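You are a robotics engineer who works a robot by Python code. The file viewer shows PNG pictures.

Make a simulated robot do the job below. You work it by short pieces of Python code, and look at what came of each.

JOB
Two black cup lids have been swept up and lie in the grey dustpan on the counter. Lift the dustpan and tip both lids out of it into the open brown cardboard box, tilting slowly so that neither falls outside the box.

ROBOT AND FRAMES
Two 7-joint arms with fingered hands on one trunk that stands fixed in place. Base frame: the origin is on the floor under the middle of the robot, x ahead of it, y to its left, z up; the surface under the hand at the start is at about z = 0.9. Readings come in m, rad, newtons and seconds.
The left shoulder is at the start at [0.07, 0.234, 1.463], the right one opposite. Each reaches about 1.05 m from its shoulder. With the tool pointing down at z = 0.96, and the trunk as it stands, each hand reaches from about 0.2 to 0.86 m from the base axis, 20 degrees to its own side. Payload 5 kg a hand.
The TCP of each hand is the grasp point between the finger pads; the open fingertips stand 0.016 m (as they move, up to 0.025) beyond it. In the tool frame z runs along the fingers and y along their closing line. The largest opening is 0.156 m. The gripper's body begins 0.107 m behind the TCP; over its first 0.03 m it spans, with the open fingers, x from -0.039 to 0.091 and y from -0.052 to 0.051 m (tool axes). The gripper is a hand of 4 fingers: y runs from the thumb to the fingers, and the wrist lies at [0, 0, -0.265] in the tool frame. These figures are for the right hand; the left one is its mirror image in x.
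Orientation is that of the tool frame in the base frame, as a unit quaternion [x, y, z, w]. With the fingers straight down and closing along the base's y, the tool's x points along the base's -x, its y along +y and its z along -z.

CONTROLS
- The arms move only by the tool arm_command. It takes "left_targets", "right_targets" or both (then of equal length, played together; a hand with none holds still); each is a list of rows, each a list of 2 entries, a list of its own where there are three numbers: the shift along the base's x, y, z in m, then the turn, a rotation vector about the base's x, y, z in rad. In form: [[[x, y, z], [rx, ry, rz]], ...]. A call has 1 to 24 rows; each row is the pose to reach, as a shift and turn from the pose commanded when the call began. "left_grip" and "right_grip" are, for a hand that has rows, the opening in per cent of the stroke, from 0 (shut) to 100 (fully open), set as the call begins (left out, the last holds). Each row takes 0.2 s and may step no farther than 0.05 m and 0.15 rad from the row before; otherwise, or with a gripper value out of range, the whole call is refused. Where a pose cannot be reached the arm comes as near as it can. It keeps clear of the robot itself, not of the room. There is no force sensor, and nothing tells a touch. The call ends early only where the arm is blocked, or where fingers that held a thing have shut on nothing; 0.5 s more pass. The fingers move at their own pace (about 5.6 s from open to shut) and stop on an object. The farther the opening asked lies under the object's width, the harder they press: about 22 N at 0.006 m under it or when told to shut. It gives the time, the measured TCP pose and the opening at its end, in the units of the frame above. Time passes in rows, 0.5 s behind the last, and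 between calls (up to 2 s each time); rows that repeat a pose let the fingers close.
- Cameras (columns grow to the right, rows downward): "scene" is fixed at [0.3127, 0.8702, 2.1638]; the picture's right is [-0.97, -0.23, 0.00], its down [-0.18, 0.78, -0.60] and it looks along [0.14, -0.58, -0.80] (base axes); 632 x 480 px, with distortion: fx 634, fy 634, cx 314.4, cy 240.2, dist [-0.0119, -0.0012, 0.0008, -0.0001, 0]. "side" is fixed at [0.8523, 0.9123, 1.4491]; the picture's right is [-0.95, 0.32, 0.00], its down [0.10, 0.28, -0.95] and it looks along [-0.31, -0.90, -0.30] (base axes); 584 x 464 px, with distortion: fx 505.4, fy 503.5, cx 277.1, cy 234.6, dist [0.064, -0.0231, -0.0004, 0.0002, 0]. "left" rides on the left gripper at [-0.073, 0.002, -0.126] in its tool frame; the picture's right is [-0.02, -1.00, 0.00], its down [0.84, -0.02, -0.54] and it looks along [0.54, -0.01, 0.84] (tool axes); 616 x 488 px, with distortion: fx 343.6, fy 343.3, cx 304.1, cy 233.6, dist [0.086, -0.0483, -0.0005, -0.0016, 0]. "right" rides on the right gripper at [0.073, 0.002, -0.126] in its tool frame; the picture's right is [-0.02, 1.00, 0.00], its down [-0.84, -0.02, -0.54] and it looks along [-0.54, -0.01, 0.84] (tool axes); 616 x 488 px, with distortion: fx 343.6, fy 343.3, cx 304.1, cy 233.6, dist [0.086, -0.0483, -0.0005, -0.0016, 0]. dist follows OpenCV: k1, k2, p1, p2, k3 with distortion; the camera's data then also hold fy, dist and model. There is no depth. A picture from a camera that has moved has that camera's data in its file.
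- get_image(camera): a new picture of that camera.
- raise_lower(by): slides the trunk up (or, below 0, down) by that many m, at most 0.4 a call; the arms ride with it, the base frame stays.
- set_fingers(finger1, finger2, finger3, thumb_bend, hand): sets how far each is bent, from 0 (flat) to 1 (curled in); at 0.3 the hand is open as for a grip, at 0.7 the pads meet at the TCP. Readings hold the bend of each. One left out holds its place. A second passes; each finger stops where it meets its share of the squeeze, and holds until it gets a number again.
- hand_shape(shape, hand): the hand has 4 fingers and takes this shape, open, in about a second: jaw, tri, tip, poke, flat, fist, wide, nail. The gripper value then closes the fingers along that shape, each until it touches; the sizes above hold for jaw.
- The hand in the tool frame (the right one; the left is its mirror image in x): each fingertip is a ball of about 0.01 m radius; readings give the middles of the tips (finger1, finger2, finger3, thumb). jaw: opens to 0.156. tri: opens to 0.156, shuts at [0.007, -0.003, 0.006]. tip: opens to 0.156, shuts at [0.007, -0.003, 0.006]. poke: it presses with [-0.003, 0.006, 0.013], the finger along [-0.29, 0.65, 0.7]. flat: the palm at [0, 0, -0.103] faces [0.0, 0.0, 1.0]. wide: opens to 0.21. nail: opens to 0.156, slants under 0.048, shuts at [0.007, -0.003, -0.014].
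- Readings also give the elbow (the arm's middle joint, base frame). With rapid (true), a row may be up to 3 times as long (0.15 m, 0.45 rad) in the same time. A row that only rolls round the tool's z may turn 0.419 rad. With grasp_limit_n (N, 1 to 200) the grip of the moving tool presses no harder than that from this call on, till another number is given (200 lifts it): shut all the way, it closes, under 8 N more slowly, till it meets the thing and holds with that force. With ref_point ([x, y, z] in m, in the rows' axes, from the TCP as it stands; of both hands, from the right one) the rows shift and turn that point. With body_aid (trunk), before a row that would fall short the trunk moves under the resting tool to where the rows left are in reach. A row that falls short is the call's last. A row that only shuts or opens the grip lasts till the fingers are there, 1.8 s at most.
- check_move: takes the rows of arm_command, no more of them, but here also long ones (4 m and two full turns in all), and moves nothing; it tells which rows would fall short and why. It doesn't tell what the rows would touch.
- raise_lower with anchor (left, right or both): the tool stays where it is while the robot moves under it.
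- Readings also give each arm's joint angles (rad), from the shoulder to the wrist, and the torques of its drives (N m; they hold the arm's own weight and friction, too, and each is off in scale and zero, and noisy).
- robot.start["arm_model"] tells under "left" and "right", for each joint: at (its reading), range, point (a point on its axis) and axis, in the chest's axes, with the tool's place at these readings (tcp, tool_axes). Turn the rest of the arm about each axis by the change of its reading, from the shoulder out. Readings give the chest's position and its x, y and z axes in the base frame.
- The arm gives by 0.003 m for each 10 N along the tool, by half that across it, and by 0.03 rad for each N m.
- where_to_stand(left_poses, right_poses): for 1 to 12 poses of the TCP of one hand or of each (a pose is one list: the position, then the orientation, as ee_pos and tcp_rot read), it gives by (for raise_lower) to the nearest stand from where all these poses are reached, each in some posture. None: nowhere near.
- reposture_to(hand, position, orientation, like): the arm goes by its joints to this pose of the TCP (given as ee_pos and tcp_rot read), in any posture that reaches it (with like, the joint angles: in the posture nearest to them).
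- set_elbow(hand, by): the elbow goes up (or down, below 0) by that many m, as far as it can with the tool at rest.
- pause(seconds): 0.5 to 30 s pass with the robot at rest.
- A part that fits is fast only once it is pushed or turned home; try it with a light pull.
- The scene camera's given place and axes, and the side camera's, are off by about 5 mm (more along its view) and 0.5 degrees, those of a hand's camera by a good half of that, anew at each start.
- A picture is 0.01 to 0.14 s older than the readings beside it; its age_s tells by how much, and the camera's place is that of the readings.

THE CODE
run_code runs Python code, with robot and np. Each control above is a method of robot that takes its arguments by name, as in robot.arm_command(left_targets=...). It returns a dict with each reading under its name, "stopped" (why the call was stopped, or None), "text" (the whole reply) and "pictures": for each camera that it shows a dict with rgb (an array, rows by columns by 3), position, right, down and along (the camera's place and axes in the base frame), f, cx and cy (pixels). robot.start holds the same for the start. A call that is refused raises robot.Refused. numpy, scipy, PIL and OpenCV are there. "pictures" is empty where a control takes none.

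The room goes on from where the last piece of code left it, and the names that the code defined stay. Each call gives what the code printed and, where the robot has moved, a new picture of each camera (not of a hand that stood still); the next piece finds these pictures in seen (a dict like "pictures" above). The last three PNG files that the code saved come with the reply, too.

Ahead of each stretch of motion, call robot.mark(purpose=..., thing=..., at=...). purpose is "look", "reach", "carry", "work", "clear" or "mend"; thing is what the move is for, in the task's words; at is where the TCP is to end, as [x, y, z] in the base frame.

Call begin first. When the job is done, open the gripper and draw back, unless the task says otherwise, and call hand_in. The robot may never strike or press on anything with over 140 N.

Request:
begin()

```text
The code runs in /workdir/runs/start0.
clock: 0.0
left_ee_pos: [0.4139, 0.1837, 1.4612]
left_tcp_rot: [-0.001, 1.0, 0.0, 0.0]
left_finger_gap: 0.1558
left_shape: jaw
left_bend: [0.3, 0.3, 0.3, 0.3]
left_fingertips: [[-0.0225, 0.0878, 0.0064], [0.0217, 0.0881, 0.0065], [0.0217, -0.0876, 0.0064], [-0.0213, -0.0878, 0.0059]]
left_joint angles: [-0.14, 2.243, 0.616, 2.025, -0.794, 1.6, -0.84]
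left_joint torques: [14.46, 7.58, 8.07, -7.45, 1.24, 0.05, -0.14]
left_elbow: [0.1271, 0.4974, 1.6903]
right_ee_pos: [0.7478, -0.0606, 1.3844]
right_tcp_rot: [0.0, 1.0, 0.0, 0.0]
right_finger_gap: 0.156
right_shape: jaw
right_bend: [0.3, 0.3, 0.3, 0.3]
right_fingertips: [[0.022, 0.0879, 0.0062], [-0.0223, 0.0866, 0.0057], [-0.0218, -0.0875, 0.0056], [0.0217, -0.0869, 0.0061]]
right_joint angles: [1.564, 0.23, -1.079, 1.138, 1.344, -2.011, -0.716]
right_joint torques: [27.16, 1.01, 9.51, 5.41, -0.54, 0.25, -0.45]
right_elbow: [0.4192, -0.2902, 1.4757]
trunk travel left (down, up): [-0.848, 0.092]
chest position: [-0.0003, 0.0007, 1.4625]
chest axes: [[1.0, 0.0, -0.0002], [0.0, 1.0, -0.0001], [0.0002, 0.0001, 1.0]]
at 0 s; pictures: scene, right, left, side
```

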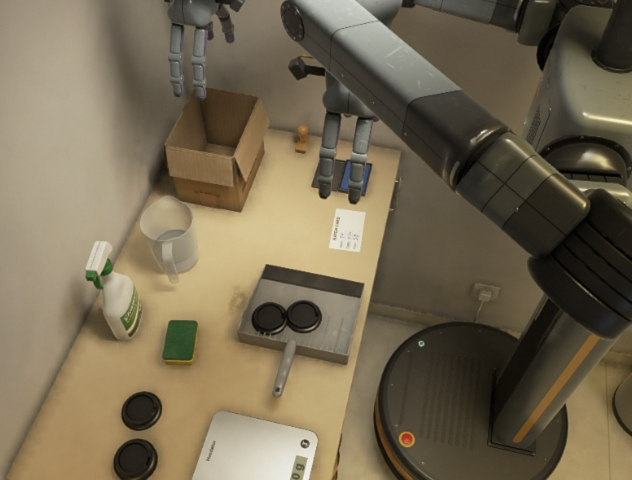

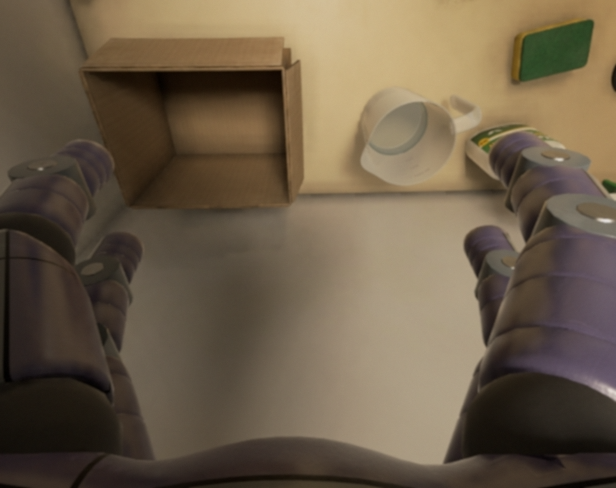

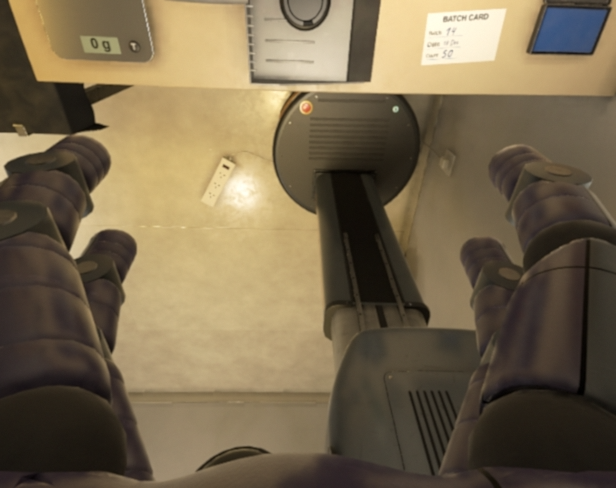

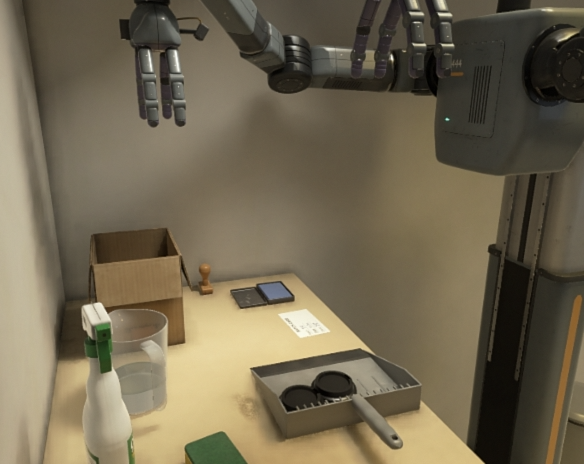

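```python
from PIL import Image
import cv2, json
S=robot.start
print(S.keys())
for k,p in S['pictures'].items():
    print(k,{a:(b if a!='rgb' else b.shape) for a,b in p.items()})
print(S['arm_model'])
def crop(p,box,name,s=4):
    im=Image.fromarray(p['rgb']).crop(box); im=im.resize((im.width*s,im.height*s),Image.BICUBIC); im.save(name)
P=S['pictures']
crop(P['scene'],(220,245,380,405),'a.png',6)
crop(P['side'],(240,330,440,464),'b.png',5)
crop(P['scene'],(140,70,300,230),'c.png',6)
```

```text
dict_keys(['stopped', 'text', 'clock', 'left_ee_pos', 'left_tcp_rot', 'left_finger_gap', 'left_shape', 'left_bend', 'left_fingertips', 'left_joint angles', 'left_joint torques', 'left_elbow', 'right_ee_pos', 'right_tcp_rot', 'right_finger_gap', 'right_shape', 'right_bend', 'right_fingertips', 'right_joint angles', 'right_joint torques', 'right_elbow', 'trunk travel left (down, up)', 'chest position', 'chest axes', 'pictures', 'arm_model'])
scene {'position': array([0.3127, 0.8702, 2.1638]), 'right': array([-0.9735, -0.2288,  0.    ]), 'down': array([-0.1835,  0.781 , -0.597 ]), 'along': array([ 0.1366, -0.5812, -0.8022]), 'f': 634.0, 'cx': 314.4, 'cy': 240.2, 'fy': 634.0, 'dist': array([-0.0119, -0.0012,  0.0008, -0.0001,  0.    ]), 'model': 'radial', 'age_s': 0.032, 'rgb': (480, 632, 3)}
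right {'position': array([ 0.6743, -0.0587,  1.5098]), 'right': array([2.360e-02, 9.997e-01, 8.000e-04]), 'down': array([ 0.8395, -0.0203,  0.543 ]), 'along': array([ 0.543 , -0.0122, -0.8397]), 'f': 343.6, 'cx': 304.1, 'cy': 233.6, 'fy': 343.3, 'dist': array([ 0.086 , -0.0483, -0.0005, -0.0016,  0.    ]), 'model': 'radial', 'age_s': 0.052, 'rgb': (488, 616, 3)}
left {'position': array([0.4867, 0.1844, 1.5862]), 'right': array([ 2.390e-02, -9.997e-01, -6.000e-04]), 'down': array([-0.8393, -0.0204,  0.5433]), 'along': array([-0.5432, -0.0126, -0.8396]), 'f': 343.6, 'cx': 304.1, 'cy': 233.6, 'fy': 343.3, 'dist': array([ 0.086 , -0.0483, -0.0005, -0.0016,  0.    ]), 'model': 'radial', 'age_s': 0.032, 'rgb': (488, 616, 3)}
side {'position': array([0.8523, 0.9123, 1.4491]), 'right': array([-0.9467,  0.322 ,  0.    ]), 'down': array([ 0.0956,  0.281 , -0.9549]), 'along': array([-0.3075, -0.9041, -0.2968]), 'f': 505.4, 'cx': 277.1, 'cy': 234.6, 'fy': 503.5, 'dist': array([ 0.064 , -0.0231, -0.0004,  0.0002,  0.    ]), 'model': 'radial', 'age_s': 0.048, 'rgb': (464, 584, 3)}
{'left': {'at': [-0.13945, 2.24222, 0.6154, 2.02423, -0.795, 1.60082, -0.8402], 'range': [[-1.15192, 2.96706], [-0.40143, 2.56563], [-2.56563, 2.56563], [0.03491, 2.51327], [-2.86234, 2.86234], [-2.00713, 2.00713], [-3.00197, 3.00197]], 'point': [[0.0698, 0.1569, 0.0001], [0.0698, 0.2335, 0.0001], [0.0789, 0.316, 0.0651], [0.1287, 0.4968, 0.2276], [0.2446, 0.4247, 0.2547], [0.4136, 0.1827, 0.2635], [0.4137, 0.1827, 0.2085]], 'axis': [[0.0, -1.0, -0.0001], [0.9903, 0.0, -0.1388], [-0.0863, -0.7828, -0.6162], [0.483, 0.5081, -0.7132], [-0.7455, 0.6659, -0.0305], [0.6662, 0.7458, 0.0005], [-0.0007, -0.0001, 1.0]], 'slides': [False, False, False, False, False, False, False], 'tcp': [0.4138, 0.1827, -0.0012], 'tool_axes':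 [[-1.0, -0.0016, -0.0007], [-0.0016, 1.0, 0.0001], [0.0007, 0.0001, -1.0]]}, 'right': {'at': [1.56399, 0.23126, -1.07826, 1.13813, 1.34408, -2.0101, -0.71628], 'range': [[-1.15192, 2.96706], [-0.40143, 2.56563], [-2.56563, 2.56563], [0.03491, 2.51327], [-2.86234, 2.86234], [-2.00713, 2.00713], [-3.00197, 3.00197]], 'point': [[0.0698, -0.1571, 0.0001], [0.0698, -0.2337, 0.0001], [0.1724, -0.2579, -0.0006], [0.4185, -0.2861, 0.0133], [0.5251, -0.2124, 0.0641], [0.747, -0.0608, 0.1864], [0.747, -0.0608, 0.1314]], 'axis': [[0.0, -1.0, -0.0001], [-0.0066, 0.0001, -1.0], [0.9734, -0.2291, -0.0064], [-0.1025, -0.4603, 0.8818], [0.5943, 0.6826, 0.4254], [0.7542, -0.6566, 0.0], [0.0001, 0.0001, -1.0]], 'slides': [False, False, False, False, False, False, False], 'tcp': [0.747, -0.0608, -0.0782], 'tool_axes': [[-1.0, 0.0001, -0.0001], [0.0001, 1.0, 0.0001], [0.0001, 0.0001, -1.0]]}}
at 0 s; pictures: a.png, b.png, c.png
```

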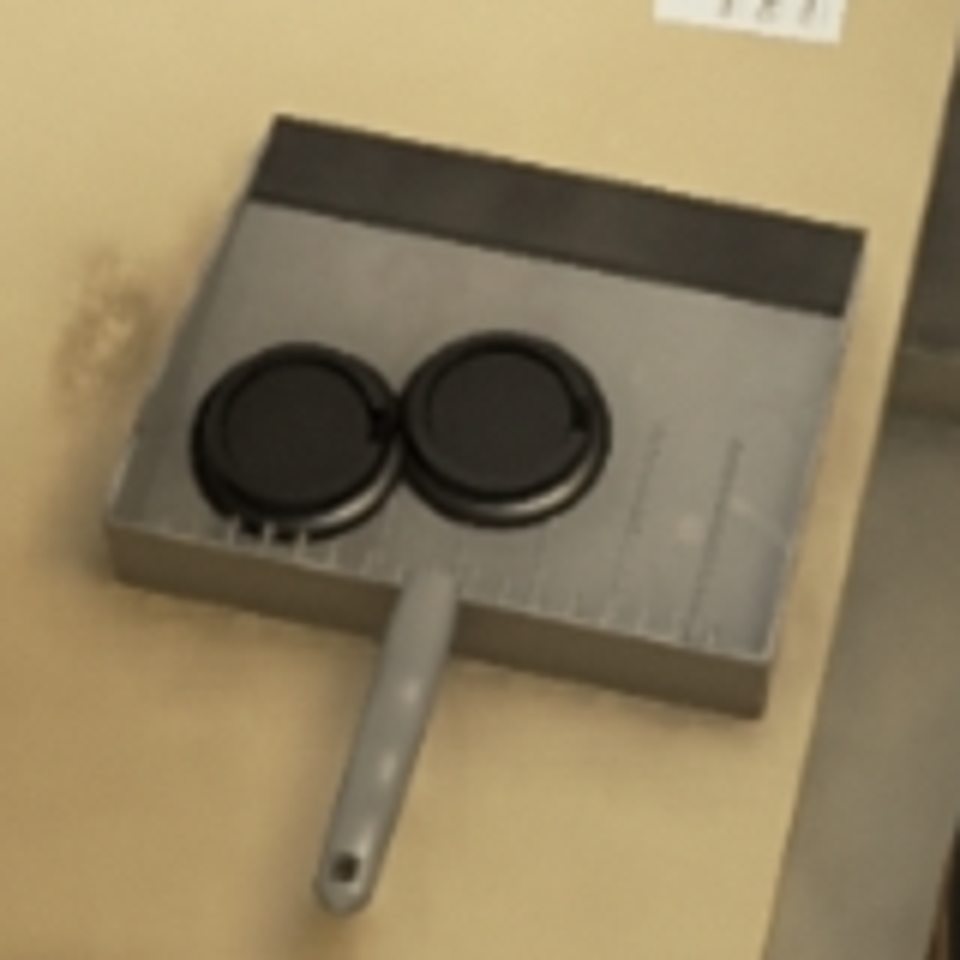

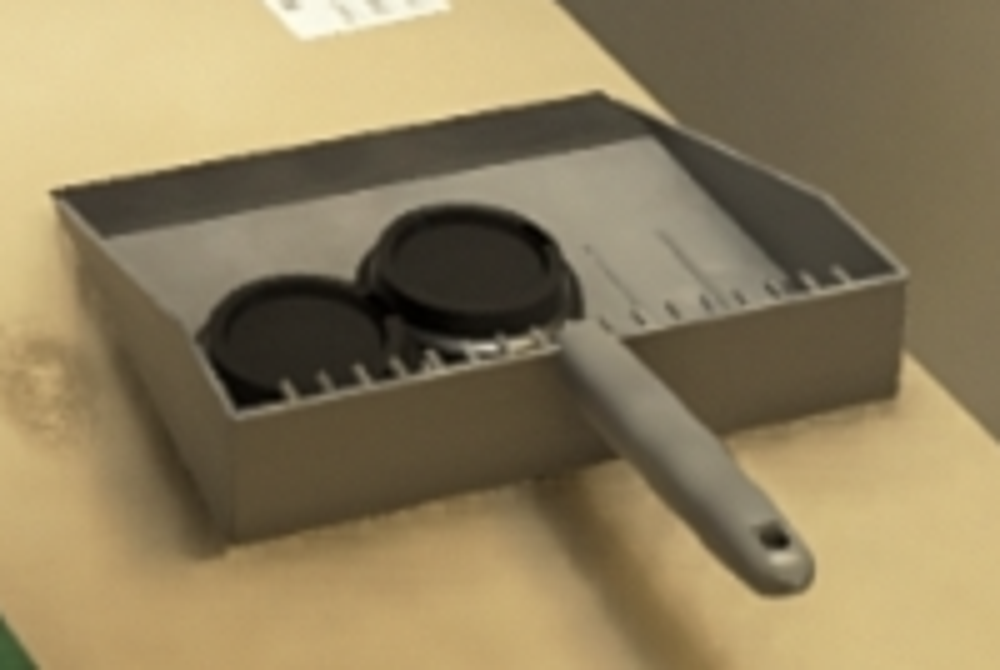

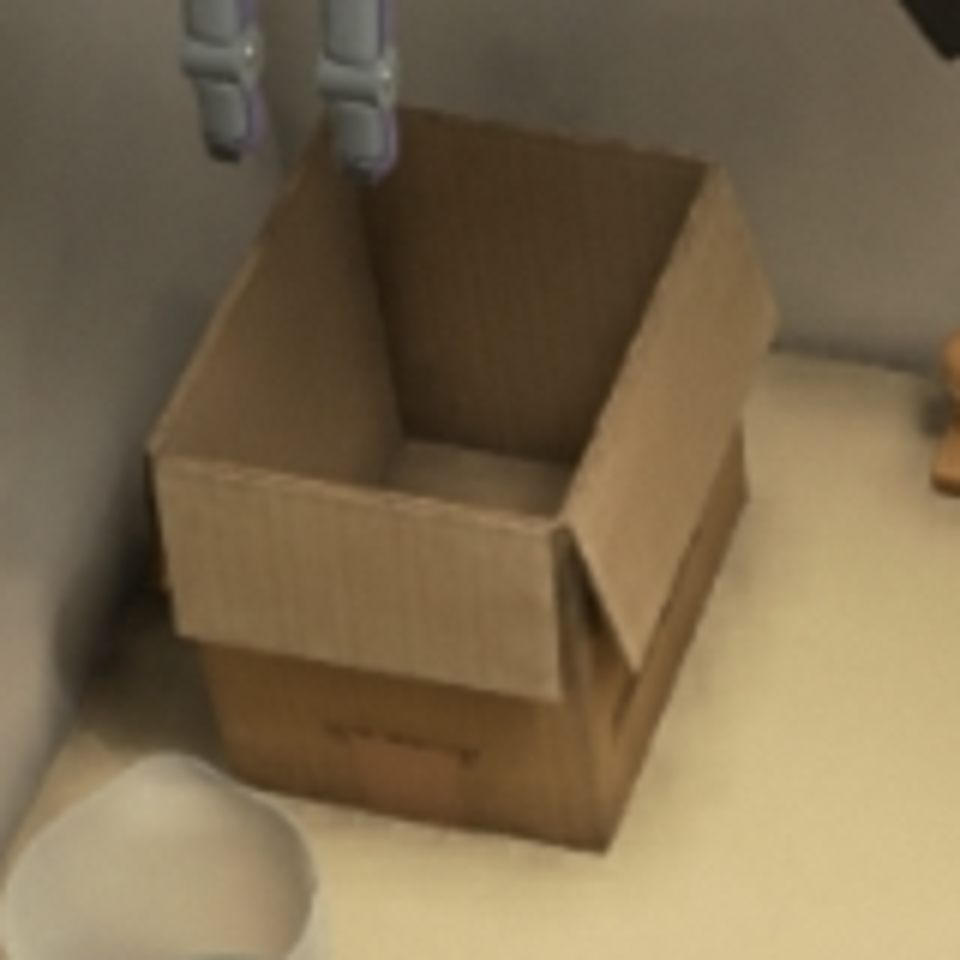

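```python
def ray(p,u,v):
    K=np.array([[p['f'],0,p['cx']],[0,p.get('fy',p['f']),p['cy']],[0,0,1]])
    n=cv2.undistortPoints(np.array([[[u,v]]],float),K,np.array(p['dist'],float))[0,0]
    d=n[0]*np.array(p['right'])+n[1]*np.array(p['down'])+np.array(p['along'])
    return np.array(p['position']),d/np.linalg.norm(d)
def onz(p,u,v,z):
    o,d=ray(p,u,v); return o+d*(z-o[2])/d[2]
def tri(*obs):
    A=np.zeros((3,3));b=np.zeros(3);R=[]
    for p,u,v in obs:
        o,d=ray(p,u,v);M=np.eye(3)-np.outer(d,d);A+=M;b+=M@o;R.append((o,M))
    x=np.linalg.solve(A,b)
    return x.round(4),[round(float(np.linalg.norm(M@(x-o))),4) for o,M in R]
def proj(p,X):
    X=np.atleast_2d(X)-np.array(p['position'])
    c=np.stack([X@p['right'],X@p['down'],X@p['along']],1)
    K=np.array([[p['f'],0,p['cx']],[0,p.get('fy',p['f']),p['cy']],[0,0,1]])
    return cv2.projectPoints(c,np.zeros(3),np.zeros(3),K,np.array(p['dist'],float))[0][:,0]
np.set_printoptions(precision=4,suppress=True)
A=lambda u,v:(P['scene'],220+(u+.5)/6-.5,245+(v+.5)/6-.5)
B=lambda u,v:(P['side'],240+(u+.5)/5-.5,330+(v+.5)/5-.5)
C=lambda u,v:(P['scene'],140+(u+.5)/6-.5,70+(v+.5)/6-.5)
for n,a,b in [('lip far',(277,115),(52,190)),('lip near',(866,231),(602,91)),('back top far',(106,522),(235,416)),('back top near',(772,657),(907,272)),('back bot far',(117,580),(228,547)),('back bot near',(762,718),(897,396)),('hole',(345,866),(773,537)),('handle root',(432,572),(575,325)),('tip',(338,912),(795,590)),('lid1',(297,425),(298,335)),('lid2',(500,412),(470,258))]:
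    print(n,tri(A(*a),B(*b)))
crop(P['side'],(70,210,230,370),'a.png',6)
crop(P['right'],(60,10,340,240),'b.png',4)
crop(P['left'],(200,0,420,110),'c.png',5)
```

```text
lip far (array([0.6221, 0.0543, 0.8988]), [0.0054, 0.0054])
lip near (array([0.3808, 0.0574, 0.9011]), [0.0063, 0.0063])
back top far (array([0.6224, 0.2699, 0.9457]), [0.005, 0.005])
back top near (array([0.3783, 0.2694, 0.9469]), [0.006, 0.006])
back bot far (array([0.6239, 0.2677, 0.896 ]), [0.0052, 0.0052])
back bot near (array([0.3795, 0.2708, 0.8991]), [0.0065, 0.0065])
hole (array([0.5017, 0.3843, 0.9592]), [0.0063, 0.0063])
handle root (array([0.5022, 0.2655, 0.9499]), [0.0058, 0.0058])
tip (array([0.5014, 0.3969, 0.9509]), [0.0058, 0.0058])
lid1 (array([0.5729, 0.1994, 0.9167]), [0.0044, 0.0044])
lid2 (array([0.4989, 0.1796, 0.9203]), [0.0054, 0.0054])
at 0 s; pictures: a.png, b.png, c.png
```

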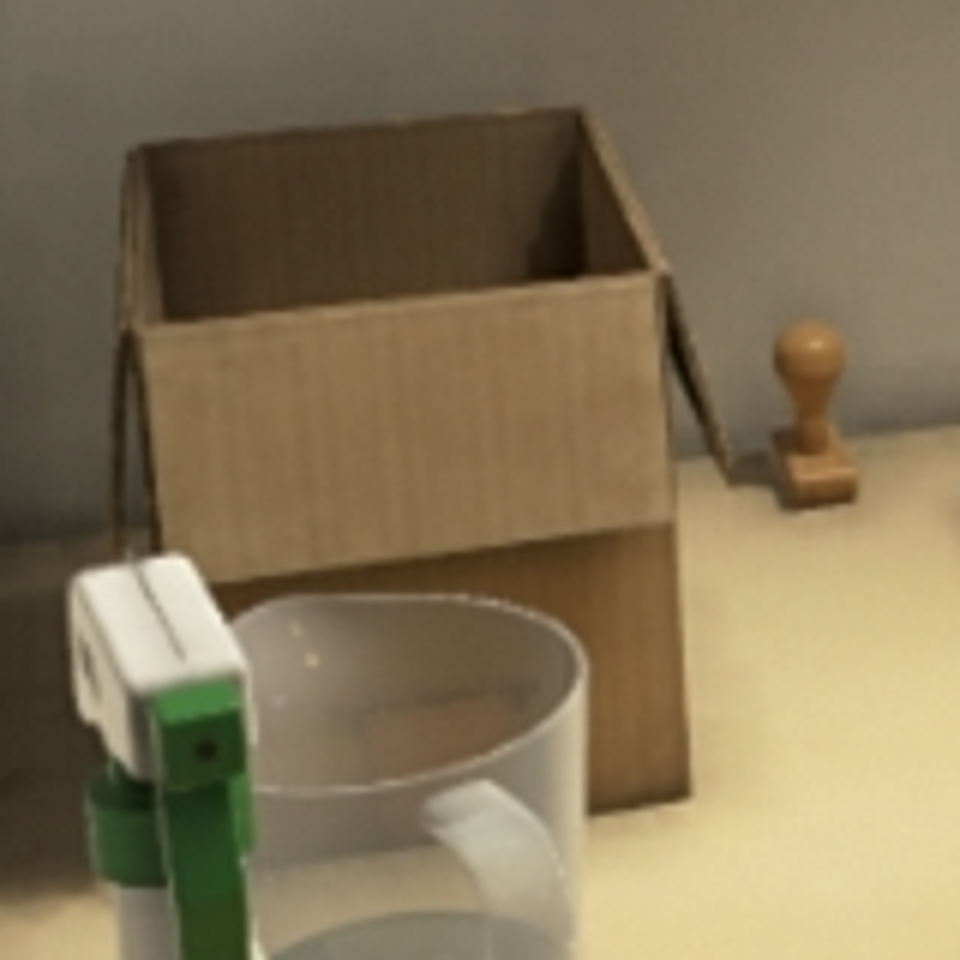

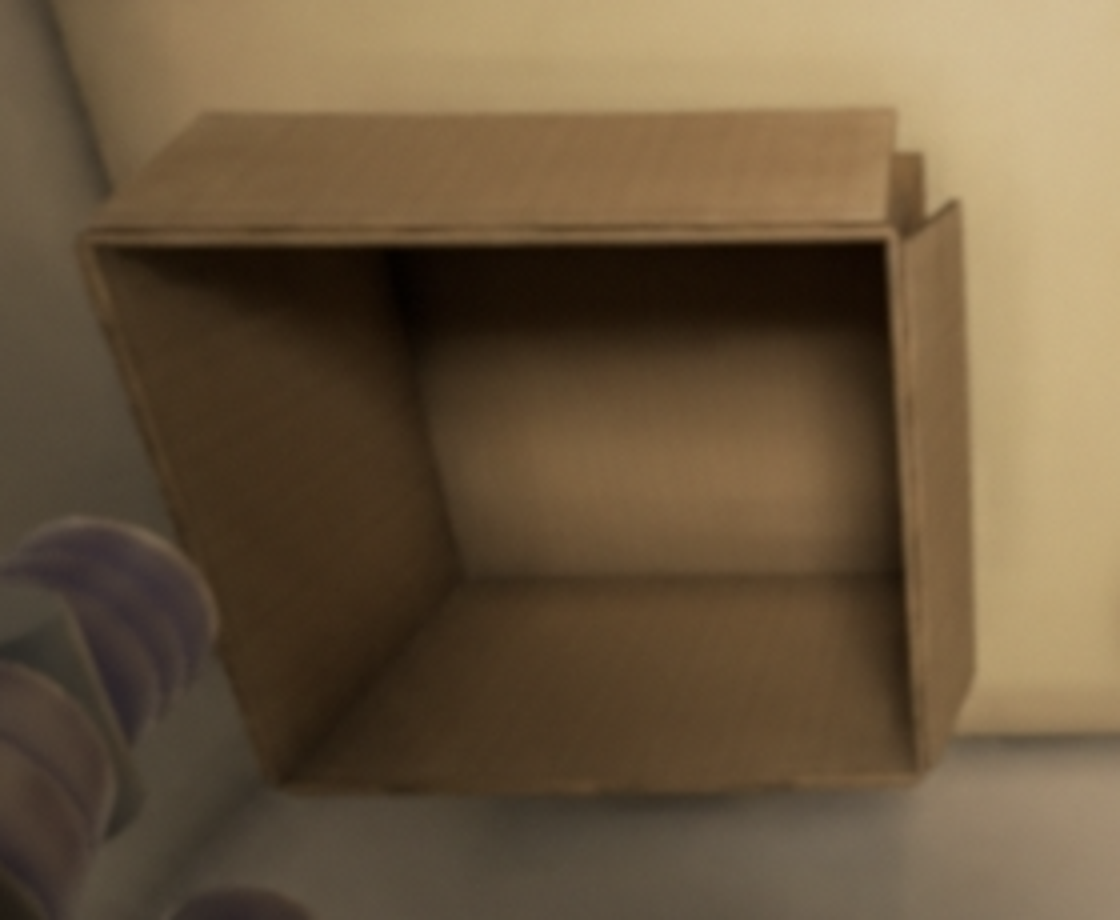

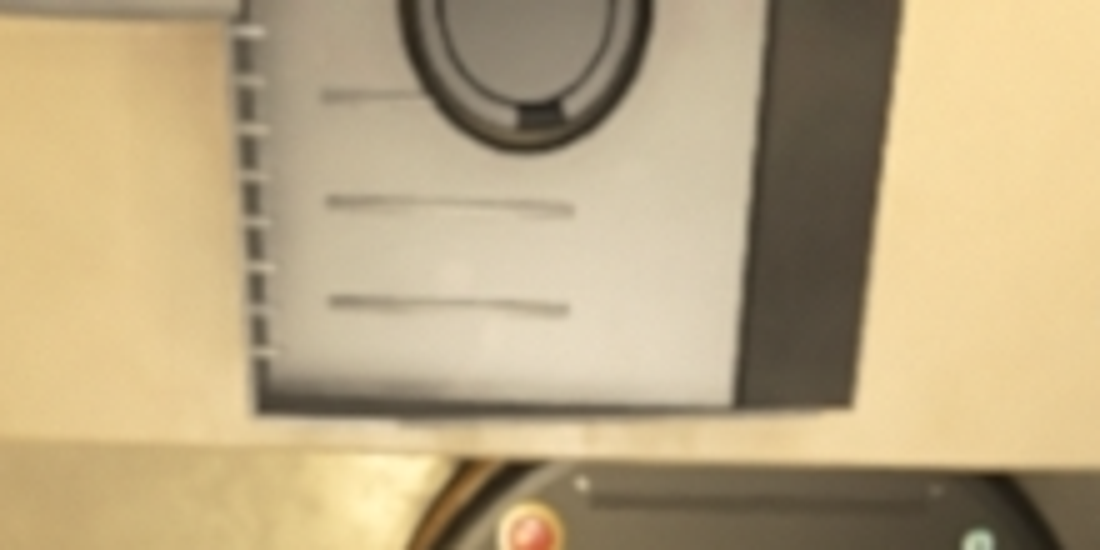

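```python
D=lambda u,v:(P['side'],70+(u+.5)/6-.5,210+(v+.5)/6-.5)
E=lambda u,v:(P['right'],60+(u+.5)/4-.5,10+(v+.5)/4-.5)
F=lambda u,v:(P['left'],200+(u+.5)/5-.5,0+(v+.5)/5-.5)
for n,o in [('rim -x -y',(C(714,160),D(585,108),E(84,238))),('rim -x +y',(C(560,522),D(660,272),E(895,232))),('rim +x +y',(C(156,452),D(135,328),E(922,778))),('rim +x -y',(D(138,150),E(278,788))),('bot -x +y',(C(607,853),D(692,796),E(922,153)))]:
    print(n,tri(*o), [onz(*a,1.07) for a in o])
print('lip near',tri(A(866,231),B(602,91),F(853,407)),onz(*F(853,407),0.9),onz(*A(866,231),.9),onz(*B(602,91),.9))
print('back top near',tri(A(772,657),B(907,272),F(252,418)),onz(*F(252,418),0.947))
print('jug rim', tri((P['scene'],166,217),(P['side'],135,326),(P['right'],408,143)))
print('spray', tri((P['scene'],99,255),(P['side'],95,315)))
print('wall x',onz(P['right'],330,194,.9),onz(P['right'],450,192,.9), onz(P['scene'],60,365,.9))
print('wall y',onz(P['right'],75,20,.9),onz(P['scene'],280,130,.9),onz(P['scene'],400,150,.9),onz(P['side'],293,273,.9))
print('scale',onz(P['scene'],218,411,.92),onz(P['scene'],318,433,.92))
print('sponge',onz(P['scene'],180,341,.93))
print('stamp',tri((P['scene'],303,128),(P['side'],204,268)))
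Image.fromarray(P['scene']['rgb']).resize((1264,960),Image.BICUBIC).save('a.png')
Image.fromarray(P['side']['rgb']).resize((1168,928),Image.BICUBIC).save('b.png')
```

```text
rim -x -y (array([ 0.7275, -0.296 ,  1.1031]), [0.0072, 0.005, 0.0025]) [array([ 0.7461, -0.3419,  1.07  ]), array([ 0.7141, -0.3951,  1.07  ]), array([ 0.731 , -0.3123,  1.07  ])]
rim -x +y (array([ 0.7278, -0.083 ,  1.1037]), [0.0054, 0.0043, 0.0017]) [array([ 0.7452, -0.12  ,  1.07  ]), array([ 0.715 , -0.1673,  1.07  ]), array([ 0.7316, -0.0833,  1.07  ])]
rim +x +y (array([ 0.8937, -0.0844,  1.1022]), [0.0056, 0.0028, 0.0036]) [array([ 0.9161, -0.1202,  1.07  ]), array([ 0.8974, -0.1677,  1.07  ]), array([ 0.9075, -0.084 ,  1.07  ])]
rim +x -y (array([ 0.8937, -0.2974,  1.0969]), [0.0008, 0.0008]) [array([ 0.8976, -0.3914,  1.07  ]), array([ 0.9071, -0.3126,  1.07  ])]
bot -x +y (array([ 0.7277, -0.082 ,  0.9032]), [0.006, 0.0048, 0.0017]) [array([0.6766, 0.0384, 1.07  ]), array([0.7649, 0.2279, 1.07  ]), array([ 0.7123, -0.0746,  1.07  ])]
lip near (array([0.3802, 0.0604, 0.9034]), [0.0075, 0.0053, 0.0029]) [0.3772 0.0613 0.9   ] [0.3849 0.0509 0.9   ] [0.3783 0.0641 0.9   ]
back top near (array([0.3783, 0.2721, 0.9497]), [0.0069, 0.0054, 0.0022]) [0.3763 0.2741 0.947 ]
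jug rim (array([0.835 , 0.0798, 1.0427]), [0.0112, 0.0086, 0.003])
spray (array([0.8835, 0.2718, 1.1557]), [0.0015, 0.0015])
wall x [ 0.9772 -0.0145  0.9   ] [0.9795 0.2174 0.9   ] [0.9884 0.4096 0.9   ]
wall y [ 0.6879 -0.3936  0.9   ] [ 0.7133 -0.405   0.9   ] [ 0.3677 -0.4044  0.9   ] [ 0.3621 -0.384   0.9   ]
scale [0.6165 0.4364 0.92  ] [0.4078 0.4341 0.92  ]
sponge [0.7444 0.3084 0.93  ]
stamp (array([ 0.6312, -0.3622,  0.9599]), [0.0046, 0.0046])
at 0 s; pictures: a.png, b.png
```

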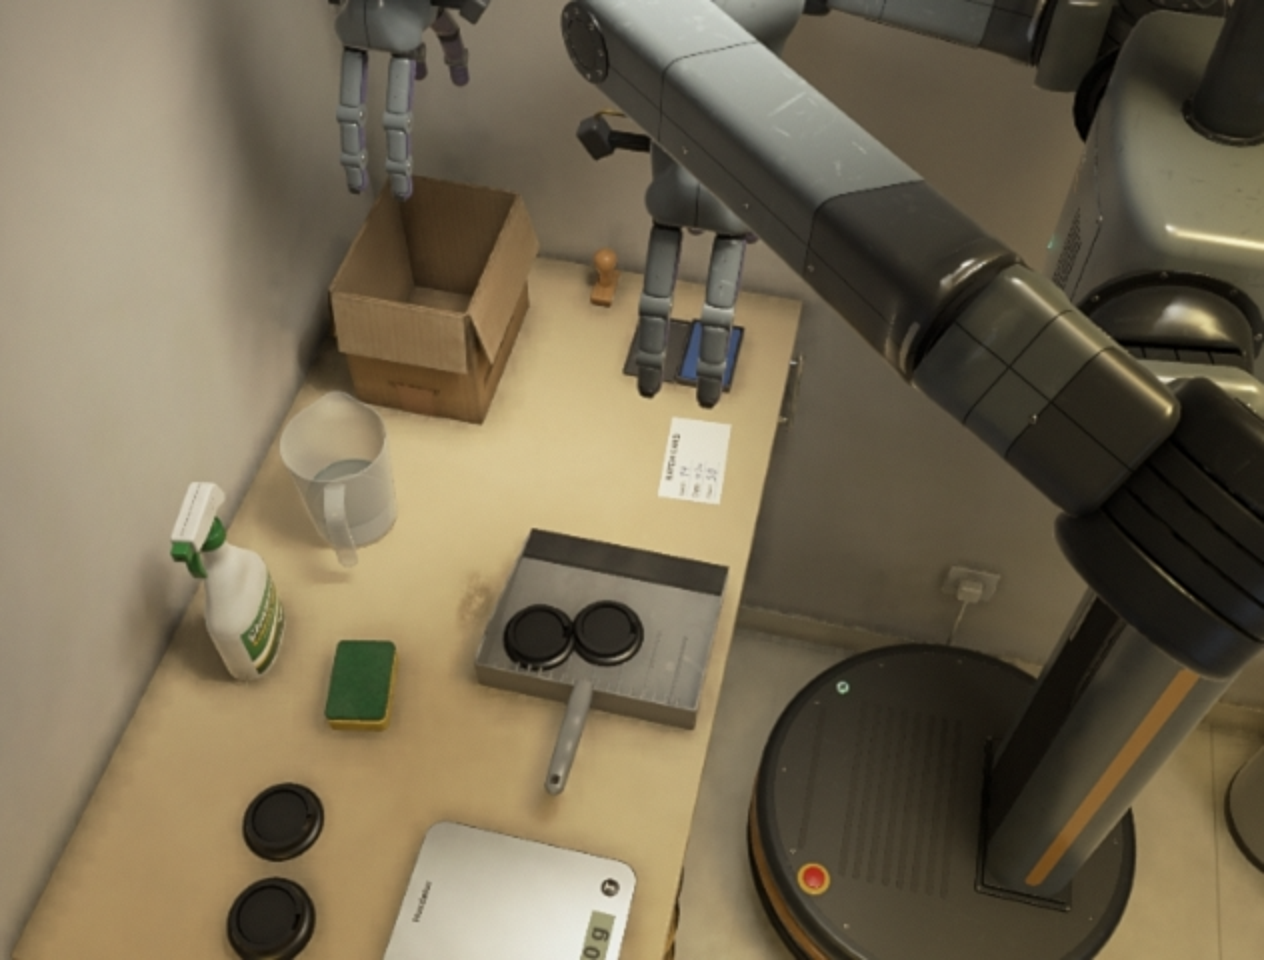

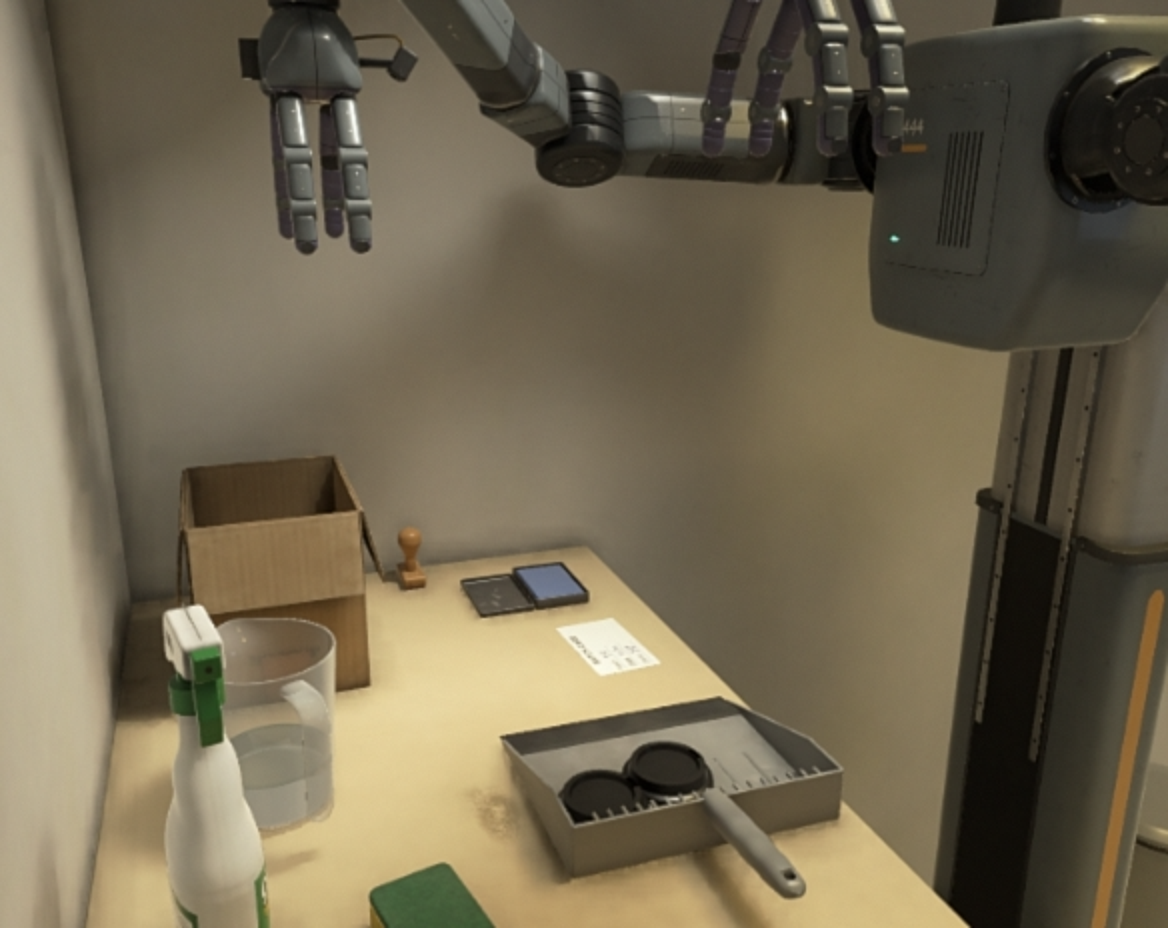

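```python
from scipy.spatial.transform import Rotation as Rot
from scipy.optimize import least_squares
print('socket',tri((P['scene'],486,291),(P['left'],447,160)))
print('wall floor',onz(P['scene'],380,315,0),onz(P['scene'],440,327,0),onz(P['left'],420,200,0))
AM=S['arm_model']; CH=np.array(S['chest position'])
def fk(h,q,ch=CH):
    m=AM[h];R=np.eye(3);t=np.zeros(3);pts=[]
    for i in range(7):
        p=np.array(m['point'][i]);a=np.array(m['axis'][i]);a=a/np.linalg.norm(a)
        pts.append(R@p+t+ch)
        Ri=Rot.from_rotvec(a*(q[i]-m['at'][i])).as_matrix()
        t=t+R@(p-Ri@p);R=R@Ri
    return R@np.array(m['tcp'])+t+ch, R@np.array(m['tool_axes']).T, np.array(pts)
def ik(h,pos,R,q0,ch=CH,w=1e-3):
    rg=np.array(AM[h]['range'])
    def f(q):
        p,Rq,_=fk(h,q,ch)
        return np.r_[p-pos,0.3*Rot.from_matrix(Rq@R.T).as_rotvec(),w*(q-q0)]
    r=least_squares(f,np.clip(q0,rg[:,0]+.011,rg[:,1]-.011),bounds=(rg[:,0]+.01,rg[:,1]-.01))
    return r.x,np.linalg.norm(r.fun[:6])
Rx=lambda a:Rot.from_euler('x',a,degrees=True).as_matrix()
Ry=lambda a:Rot.from_euler('y',a,degrees=True).as_matrix()
Rz=lambda a:Rot.from_euler('z',a,degrees=True).as_matrix()
R0=np.diag([-1.,1,-1])
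G=np.array([0.501,0.312,0.943]); LIP=np.array([0.536,0.059,0.901])
def Rg(h,th): return Rx(-th)@Rz(-90 if h=='right' else 90)@R0
def pour(h,th,lip,yaw,tilt):
    Rp=Rz(yaw)@Rx(tilt); return np.array(lip)+Rp@(G-LIP),Rp@Rg(h,th)
print(Rg('right',20))
for h,ths in (('right',(0,10)),('left',(20,30,45))):
  for th in ths:
    q,e=ik(h,G,Rg(h,th),np.array(AM[h]['at'])); print(h,th,'grasp',q.round(2),round(e,4),fk(h,q)[2][3])
    for yaw,lip in ((0,(0.811,-0.13,1.125)),(20,(0.795,-0.14,1.125)),(45,(0.78,-0.16,1.125)),(90,(0.76,-0.19,1.125))):
        qq=q.copy();o=[]
        for t in (0,15,30,45,60):
            qq,e=ik(h,*pour(h,th,lip,yaw,t),qq);o.append(round(e,3))
        print('   yaw',yaw,o)
def rowto(h,st,pos,R):
    R1=Rot.from_quat(st[h+'_tcp_rot']).as_matrix()
    return [(np.array(pos)-st[h+'_ee_pos']).tolist(),Rot.from_matrix(R@R1.T).as_rotvec().tolist()]
print(robot.where_to_stand(right_poses=[list(G)+list(Rot.from_matrix(Rg('right',0)).as_quat())])['text'])
print(robot.check_move(right_targets=[rowto('right',S,G+[0,0,.15],Rg('right',0)),rowto('right',S,G,Rg('right',0))],left_targets=[[[-.05,.4,0],[0,0,0]]]*2))
```

```text
socket (array([ 0.0146, -0.3681,  0.3399]), [0.0083, 0.0083])
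wall floor [ 0.3479 -0.4012  0.    ] [ 0.1132 -0.4017  0.    ] [-0.3199 -0.4289  0.    ]
[[-0.      1.      0.    ]
 [ 0.9397  0.     -0.342 ]
 [-0.342  -0.     -0.9397]]
right 0 grasp [ 0.83 -0.39 -1.41  0.96  0.76 -1.51  1.31] 0.0 [ 0.3046 -0.0708  1.2555]
   yaw 0 [np.float64(0.003), np.float64(0.019), np.float64(0.038), np.float64(0.05), np.float64(0.053)]
   yaw 20 [np.float64(0.0), np.float64(0.0), np.float64(0.0), np.float64(0.0), np.float64(0.0)]
   yaw 45 [np.float64(0.0), np.float64(0.0), np.float64(0.0), np.float64(0.0), np.float64(0.02)]
   yaw 90 [np.float64(0.0), np.float64(0.0), np.float64(0.0), np.float64(0.012), np.float64(0.114)]
right 10 grasp [ 1.04 -0.39 -1.69  0.97  1.08 -1.5   1.44] 0.0253 [ 0.3375 -0.0688  1.3022]
   yaw 0 [np.float64(0.02), np.float64(0.0), np.float64(0.0), np.float64(0.0), np.float64(0.0)]
   yaw 20 [np.float64(0.0), np.float64(0.0), np.float64(0.0), np.float64(0.0), np.float64(0.0)]
   yaw 45 [np.float64(0.0), np.float64(0.0), np.float64(0.0), np.float64(0.0), np.float64(0.001)]
   yaw 90 [np.float64(0.0), np.float64(0.0), np.float64(0.0), np.float64(0.0), np.float64(0.073)]
left 20 grasp [ 0.04  1.06 -0.35  1.64 -1.77  1.28  0.14] 0.0 [0.1078 0.5345 1.2811]
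   yaw 0 [np.float64(0.0), np.float64(0.0), np.float64(0.0), np.float64(0.006), np.float64(0.05)]
   yaw 20 [np.float64(0.0), np.float64(0.0), np.float64(0.0), np.float64(0.0), np.float64(0.074)]
   yaw 45 [np.float64(0.0), np.float64(0.0), np.float64(0.0), np.float64(0.003), np.float64(0.103)]
   yaw 90 [np.float64(0.0), np.float64(0.0), np.float64(0.0), np.float64(0.025), np.float64(0.1)]
left 30 grasp [ 0.01  1.07 -0.36  1.55 -1.54  1.22 -0.03] 0.0 [0.1024 0.5368 1.2839]
   yaw 0 [np.float64(0.0), np.float64(0.0), np.float64(0.0), np.float64(0.0), np.float64(0.036)]
   yaw 20 [np.float64(0.0), np.float64(0.0), np.float64(0.0), np.float64(0.0), np.float64(0.048)]
   yaw 45 [np.float64(0.0), np.float64(0.0), np.float64(0.0), np.float64(0.0), np.float64(0.066)]
   yaw 90 [np.float64(0.0), np.float64(0.0), np.float64(0.0), np.float64(0.003), np.float64(0.076)]
left 45 grasp [ 0.    1.02 -0.38  1.38 -1.25  1.26 -0.28] 0.0 [0.1009 0.5275 1.2688]
   yaw 0 [np.float64(0.0), np.float64(0.0), np.float64(0.0), np.float64(0.0), np.float64(0.017)]
   yaw 20 [np.float64(0.0), np.float64(0.0), np.float64(0.0), np.float64(0.0), np.float64(0.011)]
   yaw 45 [np.float64(0.0), np.float64(0.0), np.float64(0.0), np.float64(0.0), np.float64(0.017)]
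   yaw 90 [np.float64(0.0), np.float64(0.003), np.float64(0.0), np.float64(0.0), np.float64(0.033)]
by: -0.2
{'stopped': None, 'text': 'every row is in reach\nleft fingertips at the last pose, as now bent (base frame): [[0.386, 0.671, 1.455], [0.342, 0.671, 1.455], [0.342, 0.495, 1.455], [0.386, 0.495, 1.455]]\nright fingertips at the last pose, as now bent (base frame): [[0.587, 0.334, 0.937], [0.587, 0.29, 0.937], [0.413, 0.29, 0.937], [0.413, 0.334, 0.937]]', 'every row is in reach': '', 'left fingertips at the last pose, as now bent (base frame)': [[0.386, 0.671, 1.455], [0.342, 0.671, 1.455], [0.342, 0.495, 1.455], [0.386, 0.495, 1.455]], 'right fingertips at the last pose, as now bent (base frame)': [[0.587, 0.334, 0.937], [0.587, 0.29, 0.937], [0.413, 0.29, 0.937], [0.413, 0.334, 0.937]], 'pictures': {}}
at 0 s; pictures: scene, side
```

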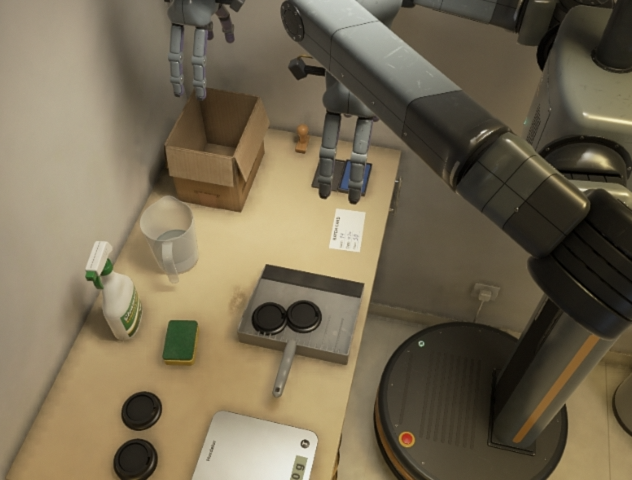

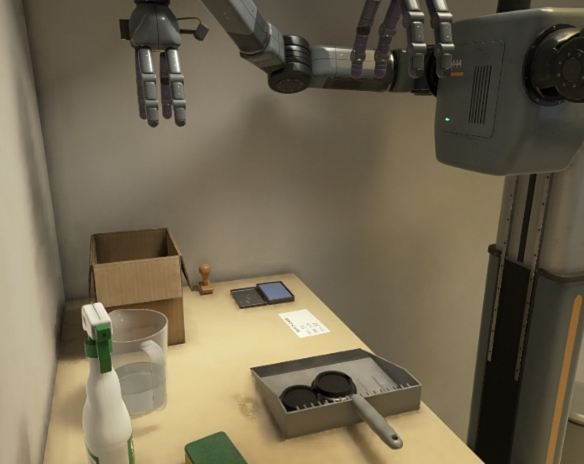

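```python
for dz in (0,-0.15,-0.2):
    ch=CH+[0,0,dz]
    q,e=ik('right',G+[0,0,.1],Rg('right',0),np.array(AM['right']['at']),ch); print(dz,'pre',q.round(2),round(e,4),fk('right',q,ch)[2][3])
    q,e=ik('right',G,Rg('right',0),q,ch); print(dz,'grasp',q.round(2),round(e,4),fk('right',q,ch)[2][3])
    for t in (-5,0,15,30,45,55):
        pos,R=pour('right',0,(0.80,-0.145,1.125),18,t)
        q,e=ik('right',pos,R,q,ch)
        w=pos-0.265*R[:,2]; sh=ch+[0.07,-0.234,0]; d=np.linalg.norm(w-sh); a=(d*d+.353**2-.4345**2)/(2*d); hh=np.sqrt(max(.353**2-a*a,0)); u=(w-sh)/d
        print('   ',t,q.round(2),round(e,4),fk('right',q,ch)[2][3],'d',round(d,3),'worst y',round(sh[1]+a*u[1]-hh*np.sqrt(1-u[1]**2),3))
pts=np.array(AM['right']['point']);print(np.linalg.norm(pts[3]-pts[1]),np.linalg.norm(pts[5]-pts[3]))
```

```text
0 pre [ 0.91 -0.35 -1.31  1.16  0.8  -1.71  1.37] 0.0 [ 0.3257 -0.0823  1.2724]
0 grasp [ 0.83 -0.39 -1.41  0.96  0.76 -1.51  1.31] 0.0 [ 0.3051 -0.071   1.2559]
    -5 [ 1.15  0.02 -1.16  1.23  0.97 -1.84  0.74] 0.0 [ 0.3966 -0.2094  1.3325] d 0.702 worst y -0.239
    0 [ 1.15  0.05 -1.09  1.27  1.02 -1.85  0.73] 0.0 [ 0.3978 -0.2217  1.3337] d 0.696 worst y -0.258
    15 [ 1.15  0.13 -0.88  1.34  1.18 -1.86  0.67] 0.0 [ 0.3984 -0.2543  1.3367] d 0.688 worst y -0.311
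    30 [ 1.14  0.19 -0.68  1.32  1.35 -1.87  0.61] 0.0 [ 0.3969 -0.2805  1.3398] d 0.693 worst y -0.354
    45 [ 1.14  0.24 -0.5   1.21  1.52 -1.9   0.52] 0.0 [ 0.3957 -0.3004  1.3461] d 0.712 worst y -0.382
    55 [ 1.16  0.26 -0.4   1.09  1.62 -1.93  0.45] 0.0 [ 0.3965 -0.31    1.3547] d 0.732 worst y -0.388
-0.15 pre [ 1.09 -0.38 -1.18  1.27  0.93 -1.93  1.44] 0.0 [ 0.3547 -0.0748  1.1778]
-0.15 grasp [ 0.98 -0.34 -1.29  1.22  0.87 -1.77  1.41] 0.0 [ 0.3415 -0.0856  1.1429]
    -5 [ 1.39  0.   -1.1   1.23  1.16 -2.    0.78] 0.0 [ 0.4178 -0.2046  1.2641] d 0.707 worst y -0.235
    0 [ 1.4   0.02 -1.04  1.24  1.2  -2.    0.77] 0.0 [ 0.419  -0.2134  1.2678] d 0.706 worst y -0.249
    15 [ 1.41  0.09 -0.84  1.23  1.34 -1.99  0.74] 0.0 [ 0.4205 -0.2391  1.2774] d 0.709 worst y -0.292
    30 [ 1.42  0.14 -0.66  1.16  1.48 -1.99  0.69] 0.0 [ 0.4201 -0.2629  1.2858] d 0.721 worst y -0.327
    45 [ 1.44  0.19 -0.5   1.03  1.62 -2.    0.62] 0.0 [ 0.4183 -0.2836  1.2957] d 0.74 worst y -0.349
    55 [ 1.47  0.23 -0.44  0.89  1.72 -2.    0.56] 0.0 [ 0.4162 -0.2985  1.308 ] d 0.756 worst y -0.353
-0.2 pre [ 1.19 -0.39 -1.15  1.27  1.03 -1.97  1.47] 0.0 [ 0.3664 -0.0727  1.1593]
-0.2 grasp [ 1.08 -0.34 -1.27  1.26  0.96 -1.83  1.45] 0.0 [ 0.3565 -0.0869  1.1184]
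    -5 [ 1.53  0.01 -1.16  1.19  1.3  -2.    0.79] 0.0 [ 0.4213 -0.206   1.2603] d 0.716 worst y -0.227
    0 [ 1.53  0.03 -1.09  1.18  1.34 -1.99  0.78] 0.0 [ 0.4219 -0.2147  1.2649] d 0.716 worst y -0.24
    15 [ 1.55  0.09 -0.91  1.15  1.48 -1.98  0.74] 0.0 [ 0.422  -0.2404  1.2766] d 0.723 worst y -0.277
    30 [ 1.57  0.15 -0.75  1.05  1.61 -1.98  0.69] 0.0 [ 0.4202 -0.2639  1.2864] d 0.737 worst y -0.308
    45 [ 1.59  0.2  -0.6   0.9   1.72 -1.99  0.62] 0.0 [ 0.417  -0.2831  1.2976] d 0.756 worst y -0.325
    55 [ 1.63  0.22 -0.54  0.74  1.81 -2.    0.54] 0.0 [ 0.4137 -0.293   1.312 ] d 0.771 worst y -0.325
0.3528621402190946 0.4343224032904589
at 0 s; pictures: none, as the robot has not moved
```

```python
robot.mark(purpose='reach',thing='grey dustpan',at=G.tolist())
st=robot.raise_lower(by=-0.17); print(st['text'])
def ease(n): 
    s=np.arange(1,n+1)/n; return 0.5-0.5*np.cos(np.pi*s)
def steps(rows):
    a=np.array([[[0,0,0],[0,0,0]]]+rows,float)
    return np.linalg.norm(np.diff(a[:,0],axis=0),axis=1).max(),max((Rot.from_rotvec(a[i+1,1])*Rot.from_rotvec(a[i,1]).inv()).magnitude() for i in range(len(a)-1))
PRE=np.array([0.501,0.312,1.04])
d,rv=map(np.array,rowto('right',st,PRE,Rg('right',0)))
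N=18
rr=[[[d[0]*s,d[1]*s,d[2]*s**2],(rv*s).tolist()] for s in ease(N)]
sl=np.r_[ease(13),np.ones(N-13)]
lr=[[[-0.13*s,0.34*s,0],[0,0,0]] for s in sl]
print(steps(rr),steps(lr))
print(robot.check_move(right_targets=rr,left_targets=lr)['text'])
```

```text
clock: 2.6
left_ee_pos: [0.4145, 0.1825, 1.2921]
left_tcp_rot: [-0.001, 1.0, 0.0, 0.001]
left_finger_gap: 0.1558
left_shape: jaw
left_bend: [0.3, 0.3, 0.3, 0.3]
left_fingertips: [[-0.0225, 0.0878, 0.0064], [0.0217, 0.0881, 0.0065], [0.0217, -0.0876, 0.0064], [-0.0213, -0.0878, 0.0059]]
left_joint angles: [-0.138, 2.243, 0.616, 2.023, -0.794, 1.602, -0.841]
left_joint torques: [14.07, 7.0, 7.78, -7.32, 1.15, -0.01, -0.12]
left_elbow: [0.1259, 0.497, 1.5205]
right_ee_pos: [0.7465, -0.0615, 1.2136]
right_tcp_rot: [0.0, 1.0, 0.0, 0.0]
right_finger_gap: 0.156
right_shape: jaw
right_bend: [0.3, 0.3, 0.3, 0.3]
right_fingertips: [[0.022, 0.0879, 0.0062], [-0.0223, 0.0866, 0.0057], [-0.0218, -0.0875, 0.0056], [0.0217, -0.0869, 0.0061]]
right_joint angles: [1.564, 0.23, -1.075, 1.138, 1.342, -2.012, -0.717]
right_joint torques: [27.02, 1.68, 9.69, 5.76, -0.64, 0.29, -0.33]
right_elbow: [0.4185, -0.288, 1.3056]
trunk travel left (down, up): [-0.678, 0.262]
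chest position: [0.0003, -0.0007, 1.2922]
chest axes: [[1.0, 0.0, 0.0003], [0.0, 1.0, -0.0001], [-0.0003, 0.0001, 1.0]]
(np.float64(0.04212264860768189), 0.1363829598169209) (np.float64(0.043876013897391035), 0.0)
every row is in reach
left fingertips at the last pose, as now bent (base frame): [[0.306, 0.611, 1.285], [0.262, 0.611, 1.285], [0.262, 0.435, 1.285], [0.306, 0.435, 1.285]]
right fingertips at the last pose, as now bent (base frame): [[0.589, 0.335, 1.035], [0.589, 0.291, 1.035], [0.415, 0.291, 1.035], [0.415, 0.335, 1.035]]
at 3 s; pictures: scene, right, left, side
```

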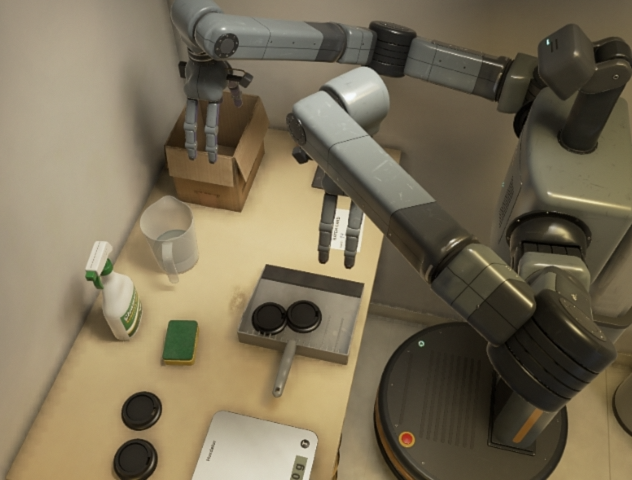

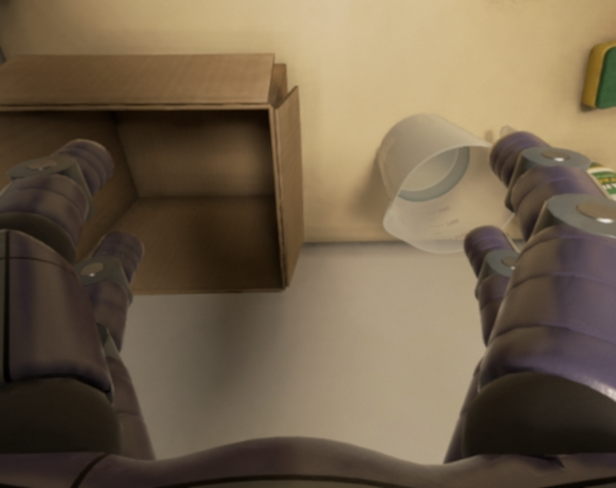

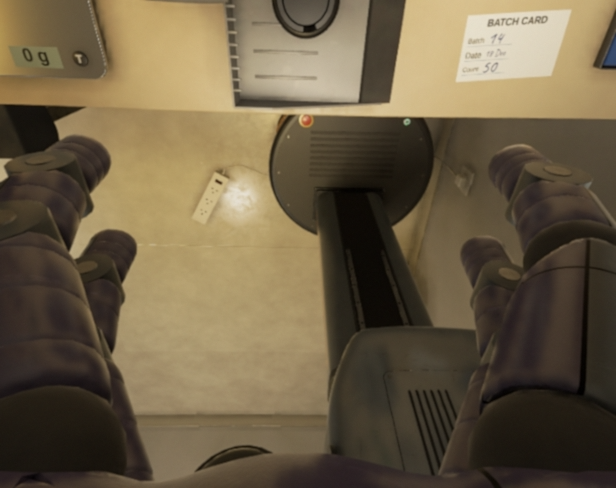

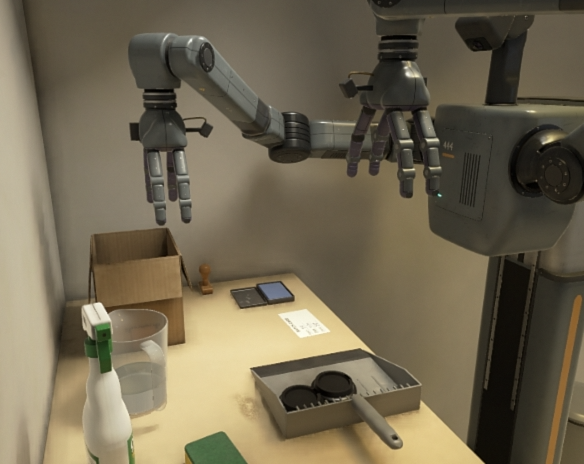

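```python
P1=dict(seen)
def show(st,h='right'):
    print('stopped',st['stopped'])
    for k in ('ee_pos','tcp_rot','finger_gap','bend','fingertips','joint angles','joint torques','elbow'): print(k,st[h+'_'+k])
    print('chest',st['chest position'])
robot.mark(purpose='reach',thing='grey dustpan',at=G.tolist())
st=robot.arm_command(right_targets=rr,left_targets=lr,right_grip=38)
show(st);print(st['left_ee_pos'],st['left_elbow'])
```

```text
stopped None
ee_pos [0.503, 0.3142, 1.0401]
tcp_rot [0.708, 0.706, 0.002, 0.001]
finger_gap 0.0591
bend [0.55, 0.55, 0.55, 0.55]
fingertips [[0.021, 0.0383, 0.0056], [-0.0216, 0.039, 0.0063], [-0.0215, -0.039, 0.0057], [0.0219, -0.0389, 0.006]]
joint angles [1.585, -0.267, -1.552, 1.302, 1.578, -1.59, 1.571]
joint torques [20.19, 0.98, 14.13, -0.21, -0.75, 0.56, -0.55]
elbow [0.399, -0.1077, 1.2947]
chest [-0.0009, 0.0017, 1.2919]
[0.2834, 0.5238, 1.2917] [-0.12, 0.5018, 1.4177]
at 8 s; pictures: scene, right, left, side
```

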